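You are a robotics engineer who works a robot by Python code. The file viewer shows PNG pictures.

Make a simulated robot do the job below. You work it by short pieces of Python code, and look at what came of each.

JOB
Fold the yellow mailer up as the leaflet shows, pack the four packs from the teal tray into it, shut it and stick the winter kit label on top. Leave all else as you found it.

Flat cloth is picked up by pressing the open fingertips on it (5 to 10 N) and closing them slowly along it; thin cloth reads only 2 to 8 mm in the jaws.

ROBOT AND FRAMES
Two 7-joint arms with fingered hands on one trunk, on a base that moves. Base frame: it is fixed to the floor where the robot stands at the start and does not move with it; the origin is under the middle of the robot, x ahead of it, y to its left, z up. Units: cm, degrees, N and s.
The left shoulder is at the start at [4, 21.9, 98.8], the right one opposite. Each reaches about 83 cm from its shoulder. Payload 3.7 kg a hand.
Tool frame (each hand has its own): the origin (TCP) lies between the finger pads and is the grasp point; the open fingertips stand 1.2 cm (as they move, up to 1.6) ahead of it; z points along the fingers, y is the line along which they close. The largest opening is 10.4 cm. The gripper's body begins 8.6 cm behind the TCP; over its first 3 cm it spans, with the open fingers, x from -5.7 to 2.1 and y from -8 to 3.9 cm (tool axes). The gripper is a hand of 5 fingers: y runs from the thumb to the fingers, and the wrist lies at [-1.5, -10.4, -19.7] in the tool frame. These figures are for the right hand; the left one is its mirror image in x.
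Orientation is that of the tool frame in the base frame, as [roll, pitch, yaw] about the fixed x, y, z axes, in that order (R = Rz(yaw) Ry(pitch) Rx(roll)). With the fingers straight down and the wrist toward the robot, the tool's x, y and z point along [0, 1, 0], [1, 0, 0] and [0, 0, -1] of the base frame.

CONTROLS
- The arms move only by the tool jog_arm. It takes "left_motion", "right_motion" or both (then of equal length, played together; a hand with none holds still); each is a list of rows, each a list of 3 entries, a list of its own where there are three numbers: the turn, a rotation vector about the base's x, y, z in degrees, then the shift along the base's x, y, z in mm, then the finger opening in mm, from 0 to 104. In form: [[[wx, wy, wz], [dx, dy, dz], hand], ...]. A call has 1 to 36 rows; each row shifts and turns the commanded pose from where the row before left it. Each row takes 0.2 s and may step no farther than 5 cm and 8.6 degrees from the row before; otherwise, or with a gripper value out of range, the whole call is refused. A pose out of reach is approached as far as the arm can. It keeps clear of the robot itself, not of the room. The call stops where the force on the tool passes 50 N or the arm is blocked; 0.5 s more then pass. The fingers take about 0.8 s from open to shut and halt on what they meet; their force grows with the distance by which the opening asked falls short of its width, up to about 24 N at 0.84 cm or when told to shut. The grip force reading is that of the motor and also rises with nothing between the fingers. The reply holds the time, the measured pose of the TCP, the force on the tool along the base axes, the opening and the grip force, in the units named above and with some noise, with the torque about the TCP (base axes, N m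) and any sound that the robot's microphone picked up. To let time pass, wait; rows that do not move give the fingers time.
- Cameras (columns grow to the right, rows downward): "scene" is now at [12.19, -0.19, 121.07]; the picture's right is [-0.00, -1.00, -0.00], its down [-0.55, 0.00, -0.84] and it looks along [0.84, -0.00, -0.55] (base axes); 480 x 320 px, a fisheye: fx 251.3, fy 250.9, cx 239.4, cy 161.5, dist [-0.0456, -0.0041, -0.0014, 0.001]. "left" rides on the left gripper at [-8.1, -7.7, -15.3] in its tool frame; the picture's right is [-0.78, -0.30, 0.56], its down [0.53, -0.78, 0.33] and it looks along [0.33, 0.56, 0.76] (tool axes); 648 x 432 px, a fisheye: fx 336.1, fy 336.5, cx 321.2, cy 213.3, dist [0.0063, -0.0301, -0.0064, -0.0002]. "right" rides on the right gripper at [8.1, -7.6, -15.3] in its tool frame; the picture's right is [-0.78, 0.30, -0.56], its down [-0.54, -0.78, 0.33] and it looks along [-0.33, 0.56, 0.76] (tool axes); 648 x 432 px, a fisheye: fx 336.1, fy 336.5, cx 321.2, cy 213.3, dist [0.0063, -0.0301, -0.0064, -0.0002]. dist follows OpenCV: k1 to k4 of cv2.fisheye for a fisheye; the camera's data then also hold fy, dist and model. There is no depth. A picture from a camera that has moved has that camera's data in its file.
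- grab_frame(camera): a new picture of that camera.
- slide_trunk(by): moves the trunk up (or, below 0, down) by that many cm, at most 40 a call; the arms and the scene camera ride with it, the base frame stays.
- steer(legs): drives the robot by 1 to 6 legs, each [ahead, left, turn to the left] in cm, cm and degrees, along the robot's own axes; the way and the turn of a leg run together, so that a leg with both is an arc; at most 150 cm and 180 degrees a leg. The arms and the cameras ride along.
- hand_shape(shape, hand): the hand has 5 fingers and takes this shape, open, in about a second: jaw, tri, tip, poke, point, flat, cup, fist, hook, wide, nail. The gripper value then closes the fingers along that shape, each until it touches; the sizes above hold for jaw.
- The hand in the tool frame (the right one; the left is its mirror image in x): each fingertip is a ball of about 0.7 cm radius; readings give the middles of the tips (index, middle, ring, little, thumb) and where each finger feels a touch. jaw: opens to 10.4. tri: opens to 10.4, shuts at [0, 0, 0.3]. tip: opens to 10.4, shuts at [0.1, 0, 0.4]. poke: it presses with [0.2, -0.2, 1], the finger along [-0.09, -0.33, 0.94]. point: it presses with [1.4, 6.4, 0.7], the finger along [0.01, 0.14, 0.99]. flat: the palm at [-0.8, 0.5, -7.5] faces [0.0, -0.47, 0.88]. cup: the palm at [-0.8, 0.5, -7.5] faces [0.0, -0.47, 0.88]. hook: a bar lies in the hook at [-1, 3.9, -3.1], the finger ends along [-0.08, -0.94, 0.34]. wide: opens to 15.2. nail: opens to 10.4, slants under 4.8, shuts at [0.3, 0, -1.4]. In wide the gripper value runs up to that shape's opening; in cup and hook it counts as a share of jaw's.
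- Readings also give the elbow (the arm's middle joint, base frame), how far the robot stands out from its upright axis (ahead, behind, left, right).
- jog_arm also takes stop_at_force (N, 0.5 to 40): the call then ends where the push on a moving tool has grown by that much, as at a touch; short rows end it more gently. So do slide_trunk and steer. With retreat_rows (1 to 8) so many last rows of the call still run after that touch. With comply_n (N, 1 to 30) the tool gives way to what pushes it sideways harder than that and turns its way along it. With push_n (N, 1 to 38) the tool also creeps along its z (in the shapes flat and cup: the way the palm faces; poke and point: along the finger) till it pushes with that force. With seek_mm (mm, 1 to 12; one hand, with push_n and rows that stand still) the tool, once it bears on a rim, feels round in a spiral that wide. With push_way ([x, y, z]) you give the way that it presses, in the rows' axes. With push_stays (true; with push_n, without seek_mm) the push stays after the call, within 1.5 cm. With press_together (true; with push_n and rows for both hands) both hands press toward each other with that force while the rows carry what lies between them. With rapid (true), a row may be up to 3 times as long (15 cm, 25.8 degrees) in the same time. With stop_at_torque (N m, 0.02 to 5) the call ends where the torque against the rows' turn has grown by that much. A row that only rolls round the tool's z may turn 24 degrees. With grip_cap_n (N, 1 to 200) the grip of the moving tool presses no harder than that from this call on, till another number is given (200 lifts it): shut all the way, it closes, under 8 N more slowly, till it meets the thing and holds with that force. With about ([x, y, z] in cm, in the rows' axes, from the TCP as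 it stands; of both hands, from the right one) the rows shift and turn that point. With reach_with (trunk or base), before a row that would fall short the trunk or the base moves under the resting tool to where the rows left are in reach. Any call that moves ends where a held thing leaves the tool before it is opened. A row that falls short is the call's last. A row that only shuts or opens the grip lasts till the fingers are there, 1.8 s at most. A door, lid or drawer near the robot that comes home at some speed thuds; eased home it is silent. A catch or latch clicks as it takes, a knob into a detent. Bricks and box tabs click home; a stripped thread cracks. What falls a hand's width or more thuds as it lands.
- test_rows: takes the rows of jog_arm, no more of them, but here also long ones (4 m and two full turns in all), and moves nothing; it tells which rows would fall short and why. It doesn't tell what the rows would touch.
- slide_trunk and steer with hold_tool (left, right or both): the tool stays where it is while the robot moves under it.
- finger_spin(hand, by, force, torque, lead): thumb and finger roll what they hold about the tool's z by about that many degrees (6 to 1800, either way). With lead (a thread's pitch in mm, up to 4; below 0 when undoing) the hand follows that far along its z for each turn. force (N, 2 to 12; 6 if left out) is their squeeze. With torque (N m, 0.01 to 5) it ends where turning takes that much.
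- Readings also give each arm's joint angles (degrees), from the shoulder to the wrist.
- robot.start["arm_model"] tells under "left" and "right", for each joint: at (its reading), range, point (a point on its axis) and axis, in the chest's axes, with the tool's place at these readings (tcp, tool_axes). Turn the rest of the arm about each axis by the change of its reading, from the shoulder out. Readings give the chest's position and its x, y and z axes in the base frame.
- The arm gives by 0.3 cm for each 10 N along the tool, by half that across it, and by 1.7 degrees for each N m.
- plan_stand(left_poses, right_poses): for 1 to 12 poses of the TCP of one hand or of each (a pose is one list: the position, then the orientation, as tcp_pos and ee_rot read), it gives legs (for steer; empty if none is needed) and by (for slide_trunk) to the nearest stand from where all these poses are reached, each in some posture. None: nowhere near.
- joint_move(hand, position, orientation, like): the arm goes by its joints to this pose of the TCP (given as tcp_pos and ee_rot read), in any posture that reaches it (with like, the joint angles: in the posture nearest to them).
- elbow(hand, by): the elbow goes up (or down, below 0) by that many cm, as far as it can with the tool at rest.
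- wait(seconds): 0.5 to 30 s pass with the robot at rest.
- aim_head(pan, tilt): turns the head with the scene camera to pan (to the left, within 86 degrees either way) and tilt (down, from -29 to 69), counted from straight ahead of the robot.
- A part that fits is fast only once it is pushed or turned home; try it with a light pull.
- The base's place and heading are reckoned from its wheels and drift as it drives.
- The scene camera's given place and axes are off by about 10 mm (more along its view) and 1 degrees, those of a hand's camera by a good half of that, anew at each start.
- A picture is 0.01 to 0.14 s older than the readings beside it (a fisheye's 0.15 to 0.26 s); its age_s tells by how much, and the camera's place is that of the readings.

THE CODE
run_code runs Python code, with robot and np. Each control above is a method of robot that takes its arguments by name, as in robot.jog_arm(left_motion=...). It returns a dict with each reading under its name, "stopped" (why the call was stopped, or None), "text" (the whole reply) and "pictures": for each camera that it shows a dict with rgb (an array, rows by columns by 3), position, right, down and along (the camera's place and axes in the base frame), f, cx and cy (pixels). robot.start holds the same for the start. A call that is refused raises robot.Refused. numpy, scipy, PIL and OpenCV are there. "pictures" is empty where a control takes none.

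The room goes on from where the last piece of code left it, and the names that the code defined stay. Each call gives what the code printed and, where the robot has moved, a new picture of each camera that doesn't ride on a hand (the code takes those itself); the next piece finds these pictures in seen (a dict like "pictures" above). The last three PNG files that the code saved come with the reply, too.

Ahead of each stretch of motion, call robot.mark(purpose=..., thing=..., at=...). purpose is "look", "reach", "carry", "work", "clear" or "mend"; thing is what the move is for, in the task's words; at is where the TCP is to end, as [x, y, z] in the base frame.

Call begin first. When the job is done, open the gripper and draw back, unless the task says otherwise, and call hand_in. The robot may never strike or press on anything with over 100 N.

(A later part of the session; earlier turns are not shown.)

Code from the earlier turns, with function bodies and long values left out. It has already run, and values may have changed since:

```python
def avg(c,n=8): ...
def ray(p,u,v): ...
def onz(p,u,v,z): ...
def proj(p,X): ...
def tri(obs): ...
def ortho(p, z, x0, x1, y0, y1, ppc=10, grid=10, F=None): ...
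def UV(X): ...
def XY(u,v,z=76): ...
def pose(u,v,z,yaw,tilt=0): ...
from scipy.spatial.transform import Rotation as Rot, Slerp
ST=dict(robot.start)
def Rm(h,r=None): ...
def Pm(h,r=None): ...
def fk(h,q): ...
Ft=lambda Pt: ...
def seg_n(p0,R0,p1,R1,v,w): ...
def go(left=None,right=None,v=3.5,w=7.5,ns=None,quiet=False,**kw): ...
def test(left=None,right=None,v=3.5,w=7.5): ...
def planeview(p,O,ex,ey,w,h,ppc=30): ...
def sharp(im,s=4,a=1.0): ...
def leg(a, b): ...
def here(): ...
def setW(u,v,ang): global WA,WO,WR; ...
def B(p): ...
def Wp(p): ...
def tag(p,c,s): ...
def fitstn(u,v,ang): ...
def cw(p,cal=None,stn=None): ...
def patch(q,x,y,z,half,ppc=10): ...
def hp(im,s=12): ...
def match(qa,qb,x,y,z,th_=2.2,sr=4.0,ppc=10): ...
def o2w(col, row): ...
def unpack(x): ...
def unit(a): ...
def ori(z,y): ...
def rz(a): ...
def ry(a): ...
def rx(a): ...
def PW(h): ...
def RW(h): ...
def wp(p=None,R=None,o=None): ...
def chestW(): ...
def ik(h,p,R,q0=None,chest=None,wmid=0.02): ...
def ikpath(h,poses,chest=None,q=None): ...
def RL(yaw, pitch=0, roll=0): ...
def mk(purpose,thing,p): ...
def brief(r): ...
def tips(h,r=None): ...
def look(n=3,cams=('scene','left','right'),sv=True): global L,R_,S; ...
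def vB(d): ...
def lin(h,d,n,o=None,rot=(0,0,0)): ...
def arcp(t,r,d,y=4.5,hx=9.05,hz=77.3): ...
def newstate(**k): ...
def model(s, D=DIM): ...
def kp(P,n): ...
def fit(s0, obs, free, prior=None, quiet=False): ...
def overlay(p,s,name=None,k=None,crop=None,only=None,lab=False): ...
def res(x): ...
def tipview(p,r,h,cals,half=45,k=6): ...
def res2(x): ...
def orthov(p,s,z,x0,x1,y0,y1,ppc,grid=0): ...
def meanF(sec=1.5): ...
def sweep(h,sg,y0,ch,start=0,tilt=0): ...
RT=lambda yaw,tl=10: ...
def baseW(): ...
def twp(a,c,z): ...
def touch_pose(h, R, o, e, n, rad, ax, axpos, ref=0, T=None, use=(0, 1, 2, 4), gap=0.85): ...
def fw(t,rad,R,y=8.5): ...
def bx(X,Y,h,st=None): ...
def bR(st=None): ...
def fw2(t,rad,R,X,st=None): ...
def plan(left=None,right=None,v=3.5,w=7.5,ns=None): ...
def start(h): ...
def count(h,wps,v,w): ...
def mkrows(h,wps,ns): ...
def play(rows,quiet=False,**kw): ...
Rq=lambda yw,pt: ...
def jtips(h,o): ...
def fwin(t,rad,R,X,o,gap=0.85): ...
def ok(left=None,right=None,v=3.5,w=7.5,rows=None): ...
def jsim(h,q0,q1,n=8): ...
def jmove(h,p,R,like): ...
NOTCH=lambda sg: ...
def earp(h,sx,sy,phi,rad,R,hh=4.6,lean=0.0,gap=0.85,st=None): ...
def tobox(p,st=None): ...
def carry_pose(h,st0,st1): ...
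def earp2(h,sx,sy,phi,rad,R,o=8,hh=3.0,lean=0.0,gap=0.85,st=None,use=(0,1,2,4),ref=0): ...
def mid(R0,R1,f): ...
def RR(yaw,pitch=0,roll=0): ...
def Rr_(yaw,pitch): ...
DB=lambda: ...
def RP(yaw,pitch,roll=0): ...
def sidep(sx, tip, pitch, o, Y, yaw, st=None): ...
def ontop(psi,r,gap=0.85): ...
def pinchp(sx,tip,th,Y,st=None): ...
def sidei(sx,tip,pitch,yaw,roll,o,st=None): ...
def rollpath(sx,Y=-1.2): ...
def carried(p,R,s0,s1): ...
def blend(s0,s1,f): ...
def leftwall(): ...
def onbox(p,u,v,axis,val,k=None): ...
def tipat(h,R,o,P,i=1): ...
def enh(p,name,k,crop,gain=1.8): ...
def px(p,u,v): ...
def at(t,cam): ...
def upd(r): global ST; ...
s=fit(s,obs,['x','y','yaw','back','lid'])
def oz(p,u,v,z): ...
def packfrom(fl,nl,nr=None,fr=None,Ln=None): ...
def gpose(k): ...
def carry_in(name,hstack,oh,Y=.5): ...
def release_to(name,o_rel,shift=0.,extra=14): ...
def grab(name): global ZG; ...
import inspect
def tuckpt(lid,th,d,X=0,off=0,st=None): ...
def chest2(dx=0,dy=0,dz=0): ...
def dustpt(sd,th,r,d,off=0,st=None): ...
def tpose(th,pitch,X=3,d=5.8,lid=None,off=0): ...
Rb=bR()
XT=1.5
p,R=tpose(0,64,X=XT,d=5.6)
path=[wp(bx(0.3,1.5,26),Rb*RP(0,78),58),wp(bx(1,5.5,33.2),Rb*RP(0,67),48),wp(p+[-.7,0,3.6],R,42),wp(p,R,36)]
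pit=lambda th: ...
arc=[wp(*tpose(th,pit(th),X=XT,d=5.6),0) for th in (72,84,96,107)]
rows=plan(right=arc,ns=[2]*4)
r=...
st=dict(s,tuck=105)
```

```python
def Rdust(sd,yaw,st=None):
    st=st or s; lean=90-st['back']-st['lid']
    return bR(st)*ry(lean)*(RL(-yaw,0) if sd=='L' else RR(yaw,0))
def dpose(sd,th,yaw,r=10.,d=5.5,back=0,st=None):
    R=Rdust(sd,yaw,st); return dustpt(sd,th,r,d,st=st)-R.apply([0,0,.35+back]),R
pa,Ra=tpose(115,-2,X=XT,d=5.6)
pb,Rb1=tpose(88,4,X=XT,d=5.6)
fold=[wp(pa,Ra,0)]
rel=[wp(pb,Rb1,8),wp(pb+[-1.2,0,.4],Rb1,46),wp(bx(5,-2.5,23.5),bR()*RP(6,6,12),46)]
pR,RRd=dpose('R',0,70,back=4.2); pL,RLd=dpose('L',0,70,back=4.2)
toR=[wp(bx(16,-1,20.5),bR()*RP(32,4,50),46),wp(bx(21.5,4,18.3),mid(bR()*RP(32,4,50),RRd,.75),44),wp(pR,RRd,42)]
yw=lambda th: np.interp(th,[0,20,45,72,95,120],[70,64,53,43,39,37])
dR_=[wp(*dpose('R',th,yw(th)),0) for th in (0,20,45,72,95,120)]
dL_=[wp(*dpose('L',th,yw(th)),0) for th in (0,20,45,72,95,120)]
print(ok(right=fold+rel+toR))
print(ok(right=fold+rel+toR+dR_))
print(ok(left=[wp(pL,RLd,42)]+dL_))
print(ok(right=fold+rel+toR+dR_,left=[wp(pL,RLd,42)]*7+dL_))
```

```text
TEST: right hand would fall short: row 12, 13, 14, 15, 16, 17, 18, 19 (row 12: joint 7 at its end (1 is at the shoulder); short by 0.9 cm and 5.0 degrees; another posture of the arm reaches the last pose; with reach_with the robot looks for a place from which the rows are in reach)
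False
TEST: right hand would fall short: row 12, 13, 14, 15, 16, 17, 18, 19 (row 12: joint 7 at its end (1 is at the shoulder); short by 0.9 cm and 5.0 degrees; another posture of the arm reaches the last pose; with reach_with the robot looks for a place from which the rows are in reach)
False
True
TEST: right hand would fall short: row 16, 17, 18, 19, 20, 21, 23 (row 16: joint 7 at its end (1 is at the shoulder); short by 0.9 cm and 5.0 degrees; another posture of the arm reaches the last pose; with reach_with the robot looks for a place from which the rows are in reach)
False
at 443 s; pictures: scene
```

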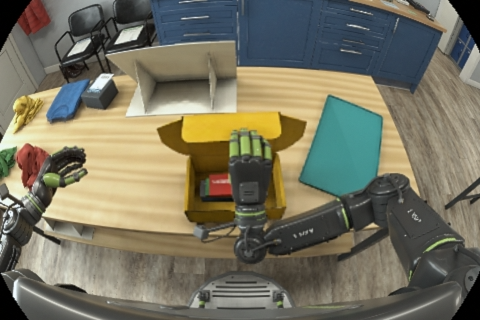

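```python
q=ST['right_joint angles']
p1,R1=bx(5,-2.5,23.5),bR()*RP(6,6,12)
q1,e,_=ik('right',p1,R1,q,wmid=0.002); print(q1.round(0))
q2,e,_=ik('right',pR,RRd,[9,49,-35,103,6,5,126]); print(q2.round(0),e)
c,C=chestW()
def jposes(h,q0,q1,fs):
    c,C=chestW(); out=[]
    for f in fs:
        qq=np.array(q0)*(1-f)+np.array(q1)*f; t,M,pts=fk(h,qq); out.append((C@t+c,Rot.from_matrix(C@M)))
    return out
for p_,R__ in jposes('right',q1,q2,np.linspace(0,1,7)):
    print(tobox(p_).round(1),'z',(bR().inv()*R__).apply([0,0,1]).round(2),'y',(bR().inv()*R__).apply([0,1,0]).round(2))
for name,toR in {
 'a':[wp(bx(14,-1,21),bR()*RP(20,15,55),46),wp(bx(21.5,4,18.3),bR()*RP(52,12,88),44),wp(pR,RRd,42)],
 'b':[wp(bx(12,-2,22),bR()*RP(30,25,50),46),wp(bx(21.5,4,18.3),bR()*RP(62,18,85),44),wp(pR,RRd,42)],
 'c':[wp(bx(12,-2,22),bR()*RP(45,15,25),46),wp(bx(21.5,4,18.3),bR()*RP(70,15,65),44),wp(pR,RRd,42)],
 'j':[wp(p_,R__,44) for p_,R__ in jposes('right',q1,q2,np.linspace(0,1,7)[1:])]}.items():
    print(name,ok(right=fold+rel+toR),ok(right=fold+rel+toR+dR_))
```

```text
[  43.   25. -111.  116.  -86. -108.  107.]
[  9.  58. -40. 103.  37.  15. 106.] 0.0001665233756646254
[ 5.  -2.5 23.5] z [ 0.99  0.1  -0.1 ] y [ 0.12 -0.2   0.97]
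[ 5.5  2.5 14.5] z [ 0.87  0.1  -0.49] y [ 0.49 -0.05  0.87]
[7.3 3.7 5.9] z [ 0.61  0.18 -0.77] y [ 0.79 -0.04  0.61]
[8.9 2.5 1.1] z [ 0.32  0.38 -0.87] y [ 0.95 -0.1   0.31]
[10.3  2.   1.8] z [ 0.16  0.66 -0.73] y [ 0.98 -0.16  0.07]
[13.6  3.8  8. ] z [ 0.19  0.88 -0.43] y [ 0.97 -0.24 -0.05]
[20.7  7.  18. ] z [ 0.34  0.94 -0.02] y [ 0.94 -0.34 -0.06]
a True True
b True True
TEST: right hand would fall short: row 13, 14, 15, 16, 17 (row 13: joint 7 at its end (1 is at the shoulder); short by 1.7 cm and 6.0 degrees; another posture of the arm reaches the last pose; with reach_with the robot looks for a place from which the rows are in reach)
TEST: right hand would fall short: row 13, 14, 15, 16, 17 (row 13: joint 7 at its end (1 is at the shoulder); short by 1.7 cm and 6.0 degrees; another posture of the arm reaches the last pose; with reach_with the robot looks for a place from which the rows are in reach)
c False False
j True True
at 443 s; pictures: scene
```

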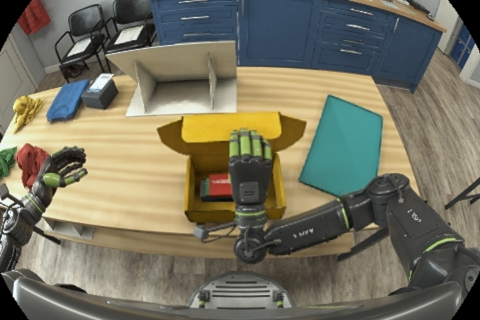

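```python
toR=[wp(bx(14,-1,21),bR()*RP(22,17,55),46),wp(bx(21.5,4,18.3),bR()*RP(55,13,87),44),wp(pR,RRd,42)]
assert ok(right=fold+rel+toR)
r=go(right=fold,ns=[2])
look(2,cams=('left',),sv=False); Ltk=L
mk('clear','tuck flap',bx(5,-2.5,23.5))
r=go(right=rel,ns=[2,2,2],quiet=True)
pL0,RL0=PW('left'),RW('left')
toL=[wp(pL0*.65+pL*.35,mid(RL0,RLd,.35),41),wp(pL0*.2+pL*.8+[-1,0,0],mid(RL0,RLd,.8),42),wp(pL,RLd,42)]
if not r['stopped'] and ok(right=toR,left=toL):
    mk('reach','both dust flaps of the lid',pR)
    r=go(right=toR,left=toL)
look(3)
overlay(Ltk,dict(s,tuck=108),only=('lid','tuck')) ; 
st=dict(s,tuck=75); overlay(L,st,'b.png',only=('lid','tuck','dL','soL')); overlay(R_,st,'c.png',only=('lid','tuck','dR','soR'))
```

```text
t=443.8 stopped=None
 l p=[  7.38  19.66 101.14] z=[ 0.48 -0.84 -0.26] y=[ 0.87  0.49 -0.  ] F=[ 0.2  0.6 -0.4] w=3.97 g=0.2 q=[-65  54  41 123 -24  16 163] el=[-40.  33. 113.]
 r p=[ 15.32 -14.79  98.4 ] z=[1.   0.08 0.04] y=[-0.04  0.    1.  ] F=[-1.9 -0.1  4.8] w=0.0 g=15.6 q=[  45   16 -110   94  -86 -105  106] el=[ -2. -44.  99.]
 ! right_touch: [[0.66, 0.12, 0.58], [-1.06, 0.07, 0.47], [-2.66, 0.01, 0.1], -, [-0.02, -0.28, 0.17]]
t=450.6 stopped=None
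 l p=[17.73  7.42 95.36] z=[ 0.41 -0.91 -0.02] y=[ 0.91  0.41 -0.07] F=[-0.5  0.8 -0.5] w=4.12 g=0.1 q=[-14  49 -11 109 -15  10 149] el=[-28.  30. 101.]
 r p=[ 20.43 -33.91  95.06] z=[ 0.28  0.96 -0.02] y=[ 0.96 -0.28 -0.07] F=[-0.2 -0.2 -0.2] w=4.23 g=0.1 q=[ -2  46 -19 103 -35  14 169] el=[-22. -60. 100.]
at 451 s; pictures: scene, a.png, b.png, c.png
```

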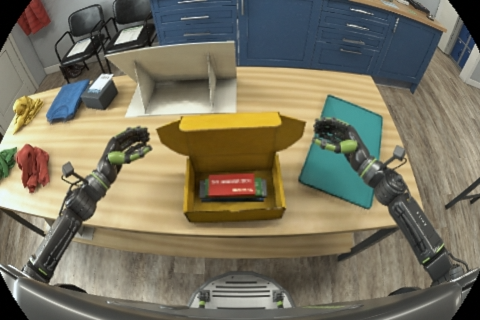

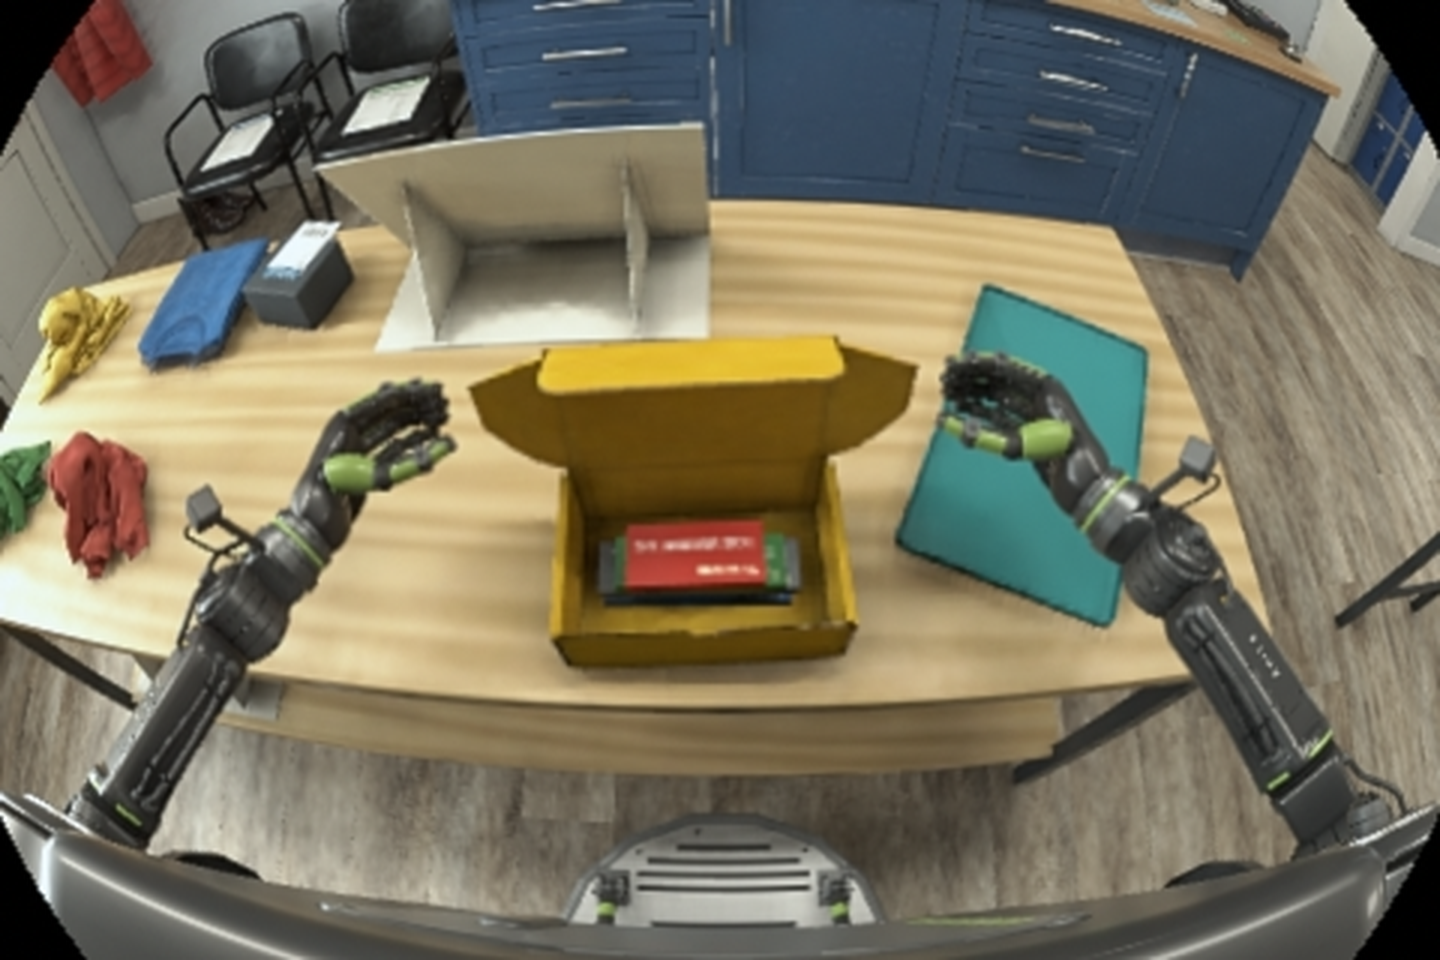

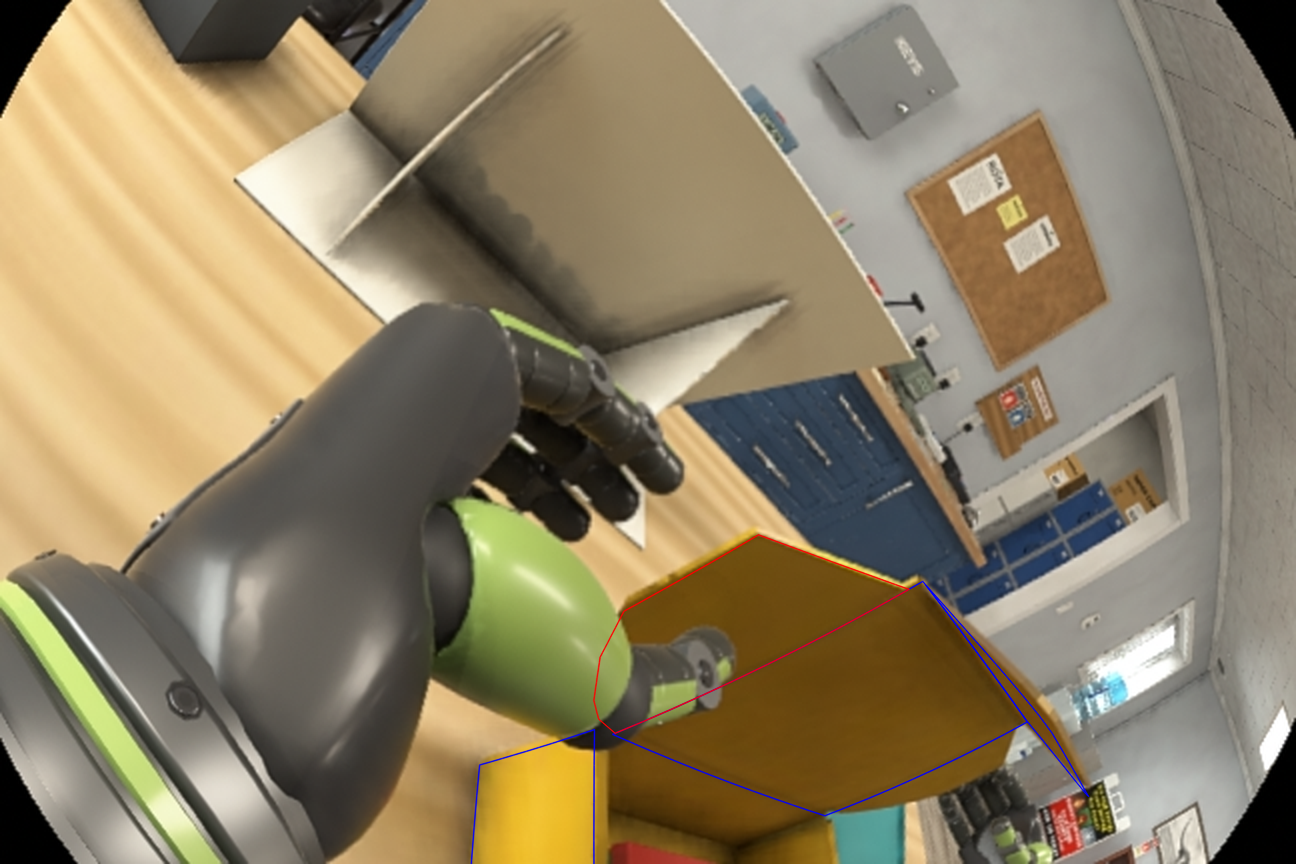

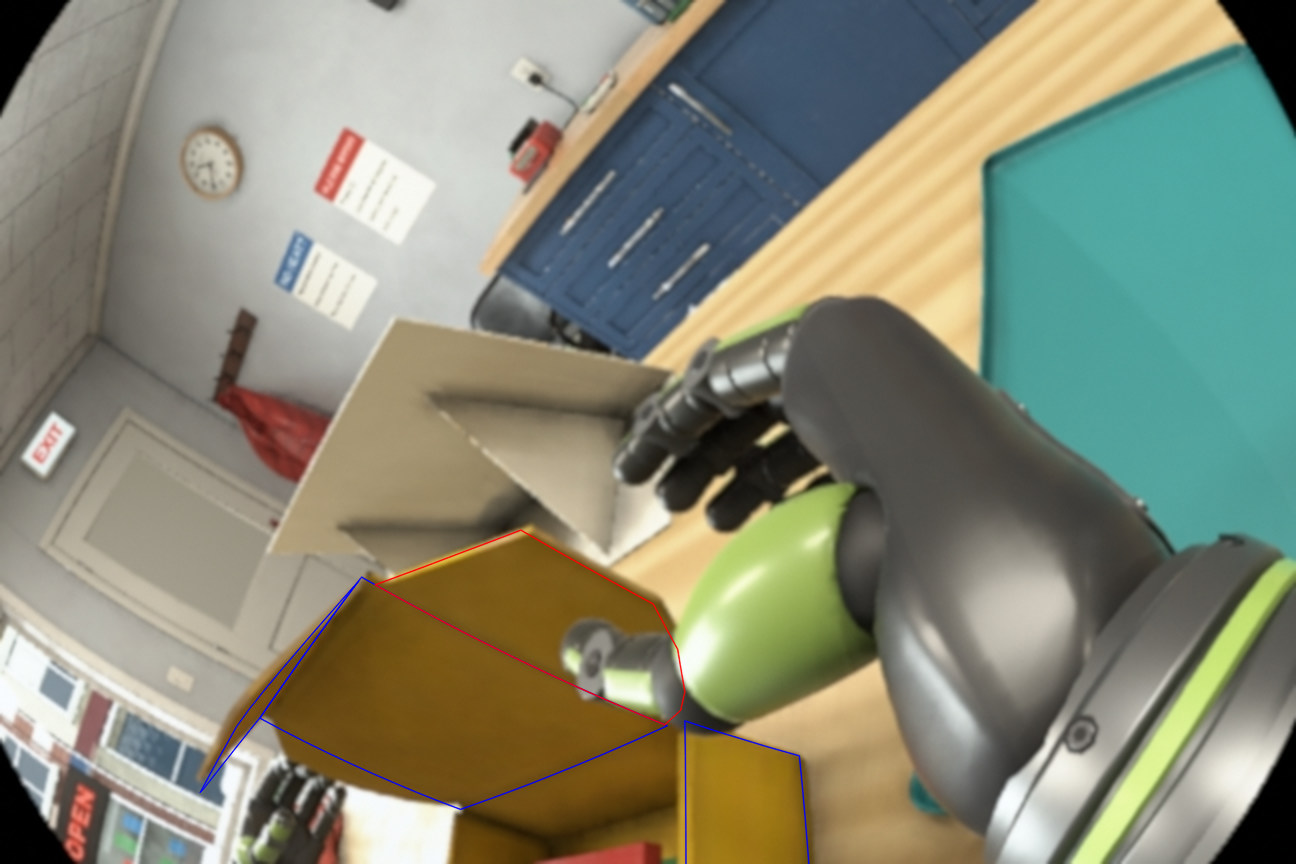

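```python
s.update(x=12.25,y=-13.5,tuck=72,lid=-2.2)
def both(ths,o,back=0): 
    return dict(left=[wp(*dpose('L',th,yw(th),back=back),o) for th in ths],right=[wp(*dpose('R',th,yw(th),back=back),o) for th in ths])
ins=both([0],34)
arc=both([12,24,36,48,60,72],0)
assert ok(left=ins['left']+arc['left'],right=ins['right']+arc['right'])
mk('reach','both dust flaps of the lid',dpose('R',0,70)[0])
r=go(**ins,ns=[3],quiet=True)
mk('work','fold both dust flaps in',dpose('R',118,37)[0])
r=play({h:lin(h,[0,0,0],1,12)+lin(h,[0,0,0],2,0) for h in ('left','right')},grip_cap_n=14)
r=go(**arc,ns=[2,1,1,1,1,1])
look(3)
st=dict(s,dL=70,dR=70); overlay(S,st,'a.png',only=('lid','tuck','dL','dR','soL','soR'));overlay(L,st,'b.png',only=('lid','tuck','dL','dR','soL')); overlay(R_,st,'c.png',only=('lid','tuck','dR','dL','soR'))
```

```text
t=454.8 stopped=None
 l p=[19.56  3.74 94.87] z=[ 0.4  -0.92 -0.02] y=[ 0.91  0.4  -0.06] F=[ 0.7  0.5 -0.4] w=0.52 g=14.0 q=[ -7  46 -18 108 -16   5 148] el=[-25.  29.  99.]
 r p=[ 22.   -29.5   94.94] z=[ 0.28  0.96 -0.02] y=[ 0.96 -0.28 -0.06] F=[0.7 0.3 0.9] w=0.42 g=14.5 q=[  6  46 -30 103 -23   6 157] el=[-19. -59.  99.]
 ! left_mean force: [-0.25, -0.05, -0.11]
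 ! left_touch: [[-0.6, 0.1, 0.04], [1.22, 0.22, 0.17], [2.71, 0.25, -0.2], -, [0.0, -0.18, 0.36]]
 ! right_mean force: [0.22, -0.26, -0.03]
 ! right_touch: [[0.58, 0.26, 0.14], [-0.99, 0.04, 0.16], [-2.64, 0.24, -0.13], -, [0.02, -0.15, 0.27]]
t=456.7 stopped=None
 l p=[ 1.428e+01 -3.000e-02  9.552e+01] z=[ 0.78 -0.62 -0.06] y=[ 0.62  0.78 -0.04] F=[-1.2  5.  -0.5] w=0.46 g=14.0 q=[-26  10 -11 127 -40 -19 133] el=[-36.  11.  93.]
 r p=[ 16.11 -26.55  95.53] z=[ 0.68  0.73 -0.06] y=[ 0.73 -0.68 -0.04] F=[-0.2 -5.3  0. ] w=0.36 g=14.0 q=[-18  17 -19 124 -40 -22 138] el=[-31. -46.  92.]
 ! left_touch: [[-0.6, 0.08, 0.37], [1.29, 0.25, 0.7], -, -, [-0.02, -0.42, -0.07]]
 ! right_touch: [[0.54, 0.25, 0.43], [-0.87, 0.29, 0.92], -, -, [0.05, -0.32, 0.06]]
at 457 s; pictures: scene, a.png, b.png, c.png
```

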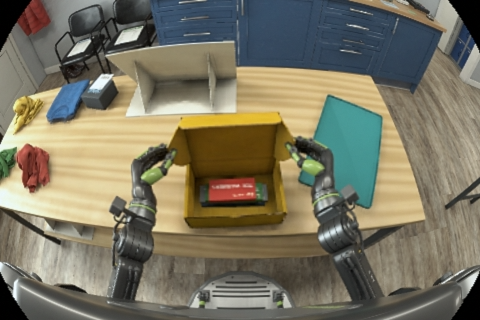

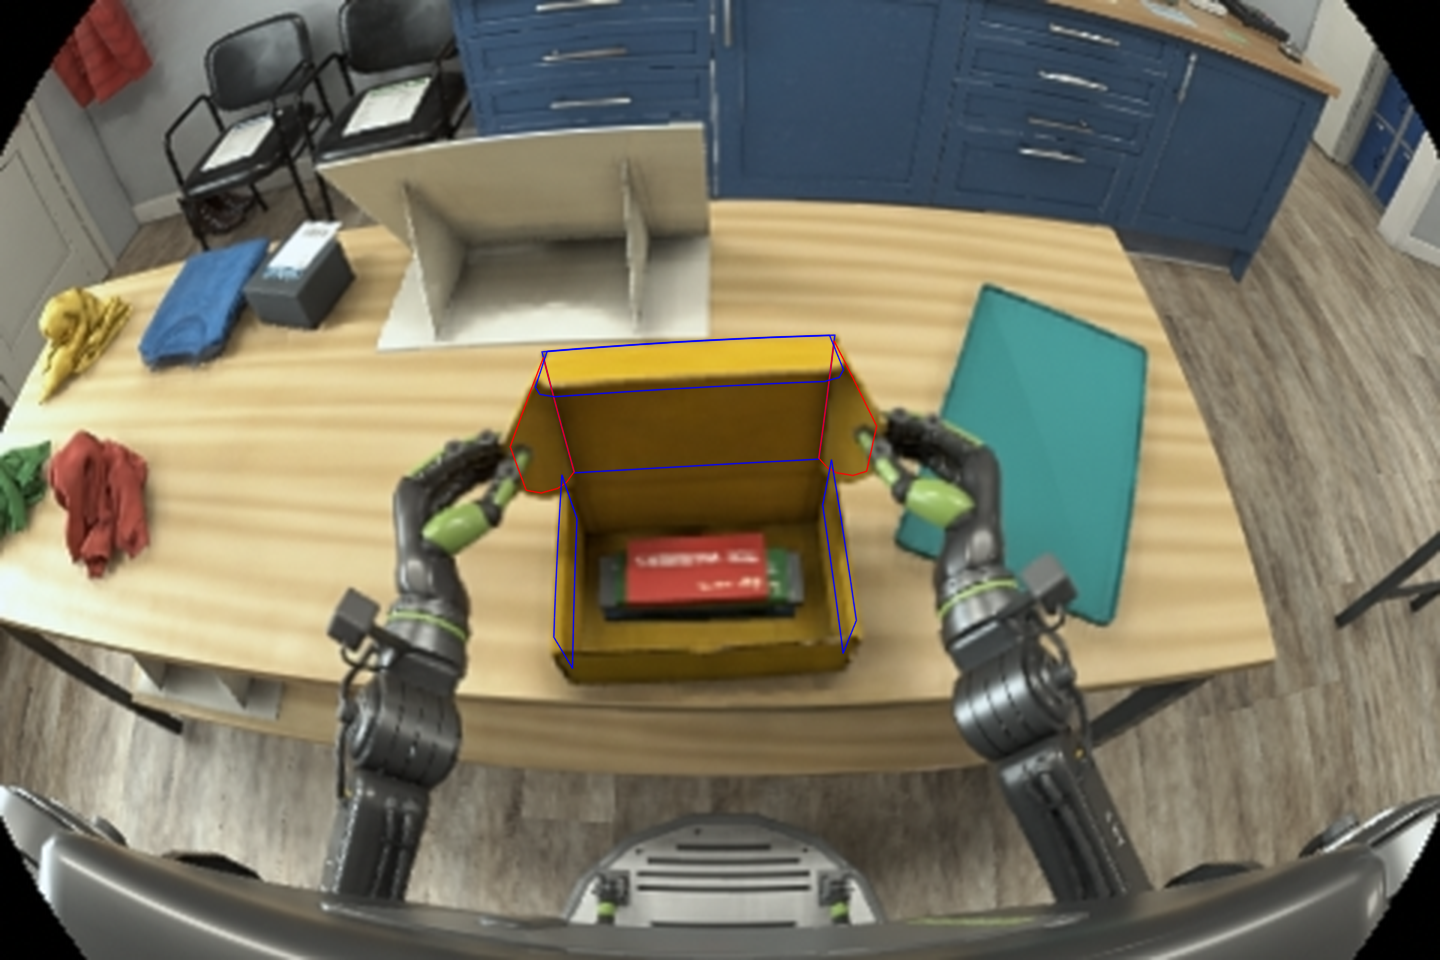

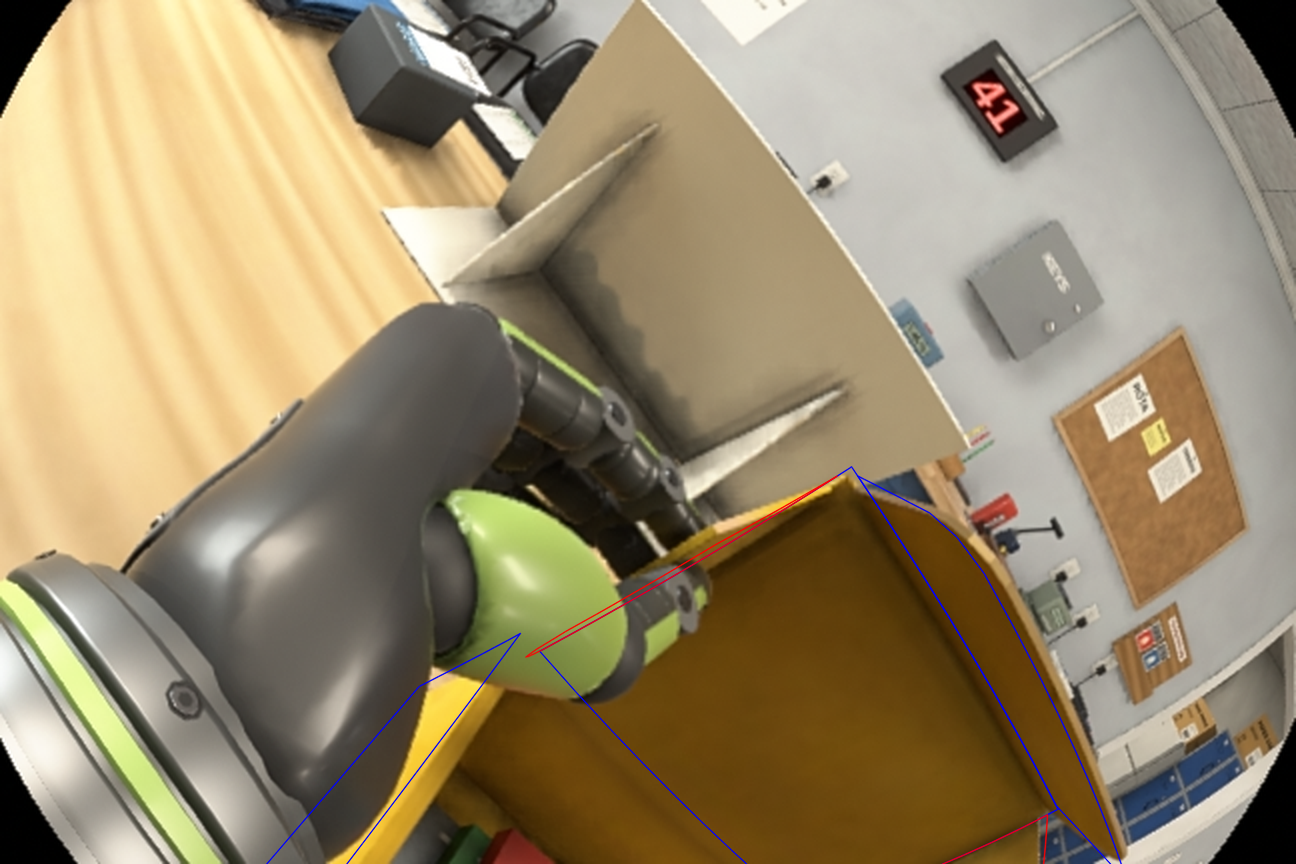

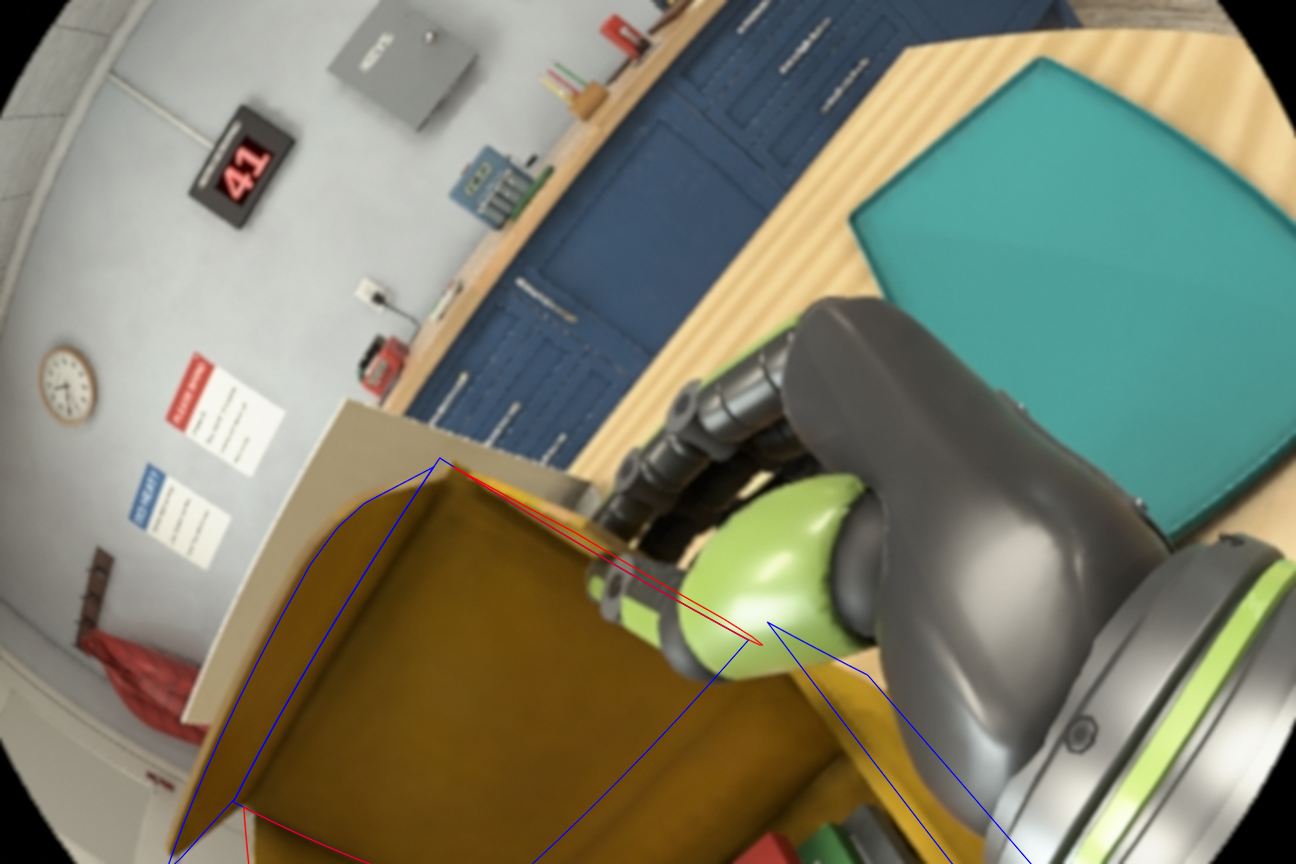

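```python
obs=[(S,('soL',1),555,655),(S,('soR',1),861,638),(S,('soL',0),571,683),(S,('soR',0),849,670),(S,('dL',5),505,447),(S,('dR',5),883,423),(S,('lid',1),543,352),(S,('lid',2),838,337),
(L,('lid',1),851,475),(R_,('lid',2),454,463),(L,('floor',3),457,767),(R_,('floor',2),843,748)]
s2=fit(dict(s,dL=65,dR=65,tuck=70),obs,['x','y','yaw','lid','dL','dR'])
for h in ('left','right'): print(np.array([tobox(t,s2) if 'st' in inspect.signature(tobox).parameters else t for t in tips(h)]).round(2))
overlay(S,s2,'a.png',only=('lid','tuck','dL','dR','soL','soR'));overlay(L,s2,'b.png',only=('lid','tuck','dL','dR','soL','back'));
```

```text
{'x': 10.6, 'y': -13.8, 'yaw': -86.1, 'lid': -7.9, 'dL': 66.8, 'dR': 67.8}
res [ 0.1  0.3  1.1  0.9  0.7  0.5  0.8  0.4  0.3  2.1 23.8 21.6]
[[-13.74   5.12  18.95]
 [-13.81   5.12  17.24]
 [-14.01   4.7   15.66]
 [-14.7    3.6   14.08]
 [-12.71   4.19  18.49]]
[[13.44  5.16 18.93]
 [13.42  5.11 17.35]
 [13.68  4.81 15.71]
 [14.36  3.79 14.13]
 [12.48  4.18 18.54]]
at 457 s; pictures: a.png, b.png
```

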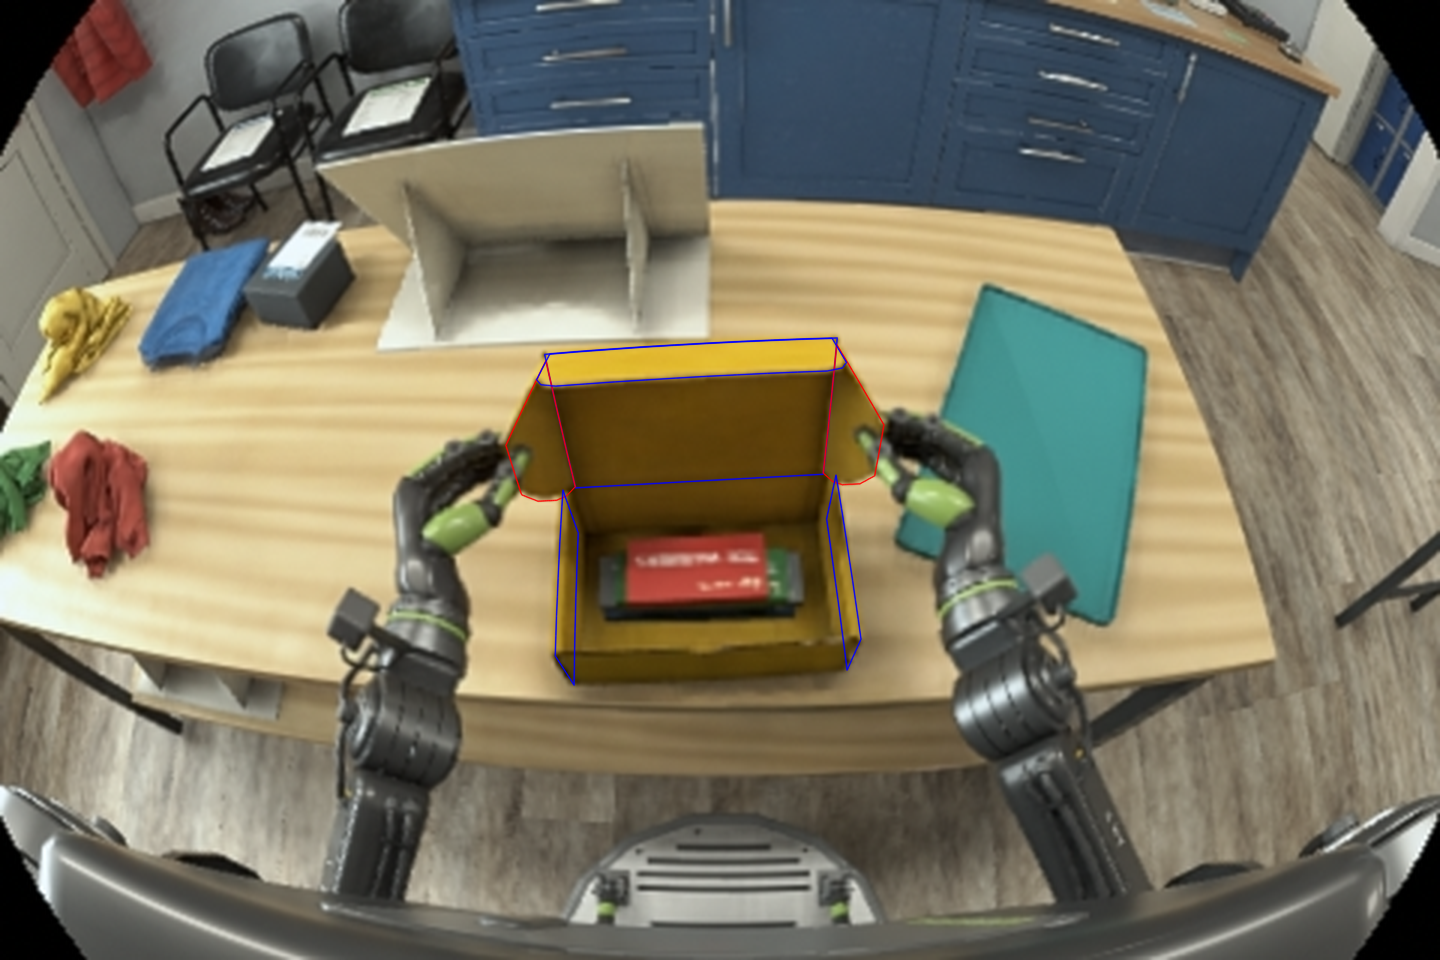

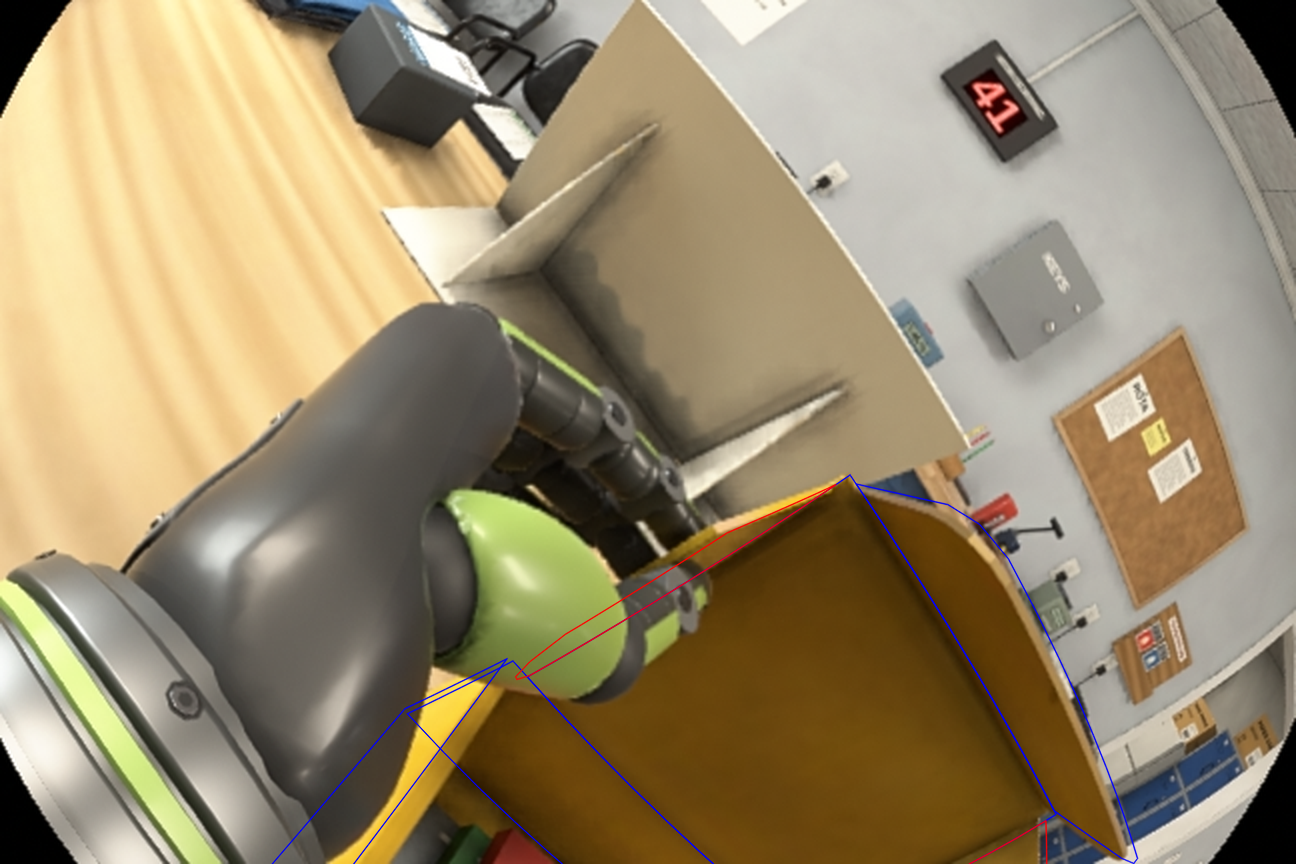

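```python
s.update(x=10.65,y=-13.65,lid=-7.9,dL=67,dR=67)
def dpush(sd,th,yaw,o,d,lid,off=.8,r=10.9):
    st=dict(s,lid=lid); h='left' if sd=='L' else 'right'; R=Rdust(sd,yaw,dict(s,lid=-3.))
    return wp(tipat(h,R,o,dustpt(sd,th,r,d,off,st),0),R,o)
seq=[(76,42,10,5.25,-7.3),(88,40.5,26,5.15,-6.3),(100,39,34,5.0,-5.3),(111,38,36,4.9,-4.5),(121,37,36,4.8,-4)]
Lw=[dpush('L',*a) for a in seq]; Rw=[dpush('R',*a) for a in seq]
print(tobox(Wp(Lw[0][0])),tobox(PW('left')))
if ok(left=Lw,right=Rw):
    r=go(left=Lw,right=Rw,ns=[2,1,1,1,2])
look(3)
st=dict(s,dL=118,dR=118,lid=-4); overlay(S,st,'a.png',only=('lid','tuck','dL','dR','soL','soR'));overlay(L,st,'b.png',only=('lid','tuck','dL','dR','soL')); overlay(R_,st,'c.png',only=('lid','tuck','dR','dL','soR'))
```

```text
[-12.37220498   3.60398099  18.92117585] [-13.34116865   4.55414472  18.37      ]
t=458.5 stopped=None
 l p=[12.72 -5.96 96.22] z=[ 0.83 -0.55 -0.07] y=[ 0.54  0.84 -0.04] F=[0.3 2.3 0. ] w=3.86 g=0.0 q=[-30  -6 -19 127 -62 -20 136] el=[-38.   2.  94.]
 r p=[ 13.42 -20.99  95.94] z=[ 0.75  0.66 -0.07] y=[ 0.65 -0.76 -0.04] F=[ 0.2 -1.7 -0.6] w=3.76 g=0.1 q=[-25   0 -25 125 -57 -24 135] el=[-35. -37.  92.]
 ! left_touch: [-, [1.5, 2.53, 1.18], -, -, -]
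 ! right_touch: [-, [-1.57, 2.62, 1.21], -, -, -]
at 459 s; pictures: scene, a.png, b.png, c.png
```

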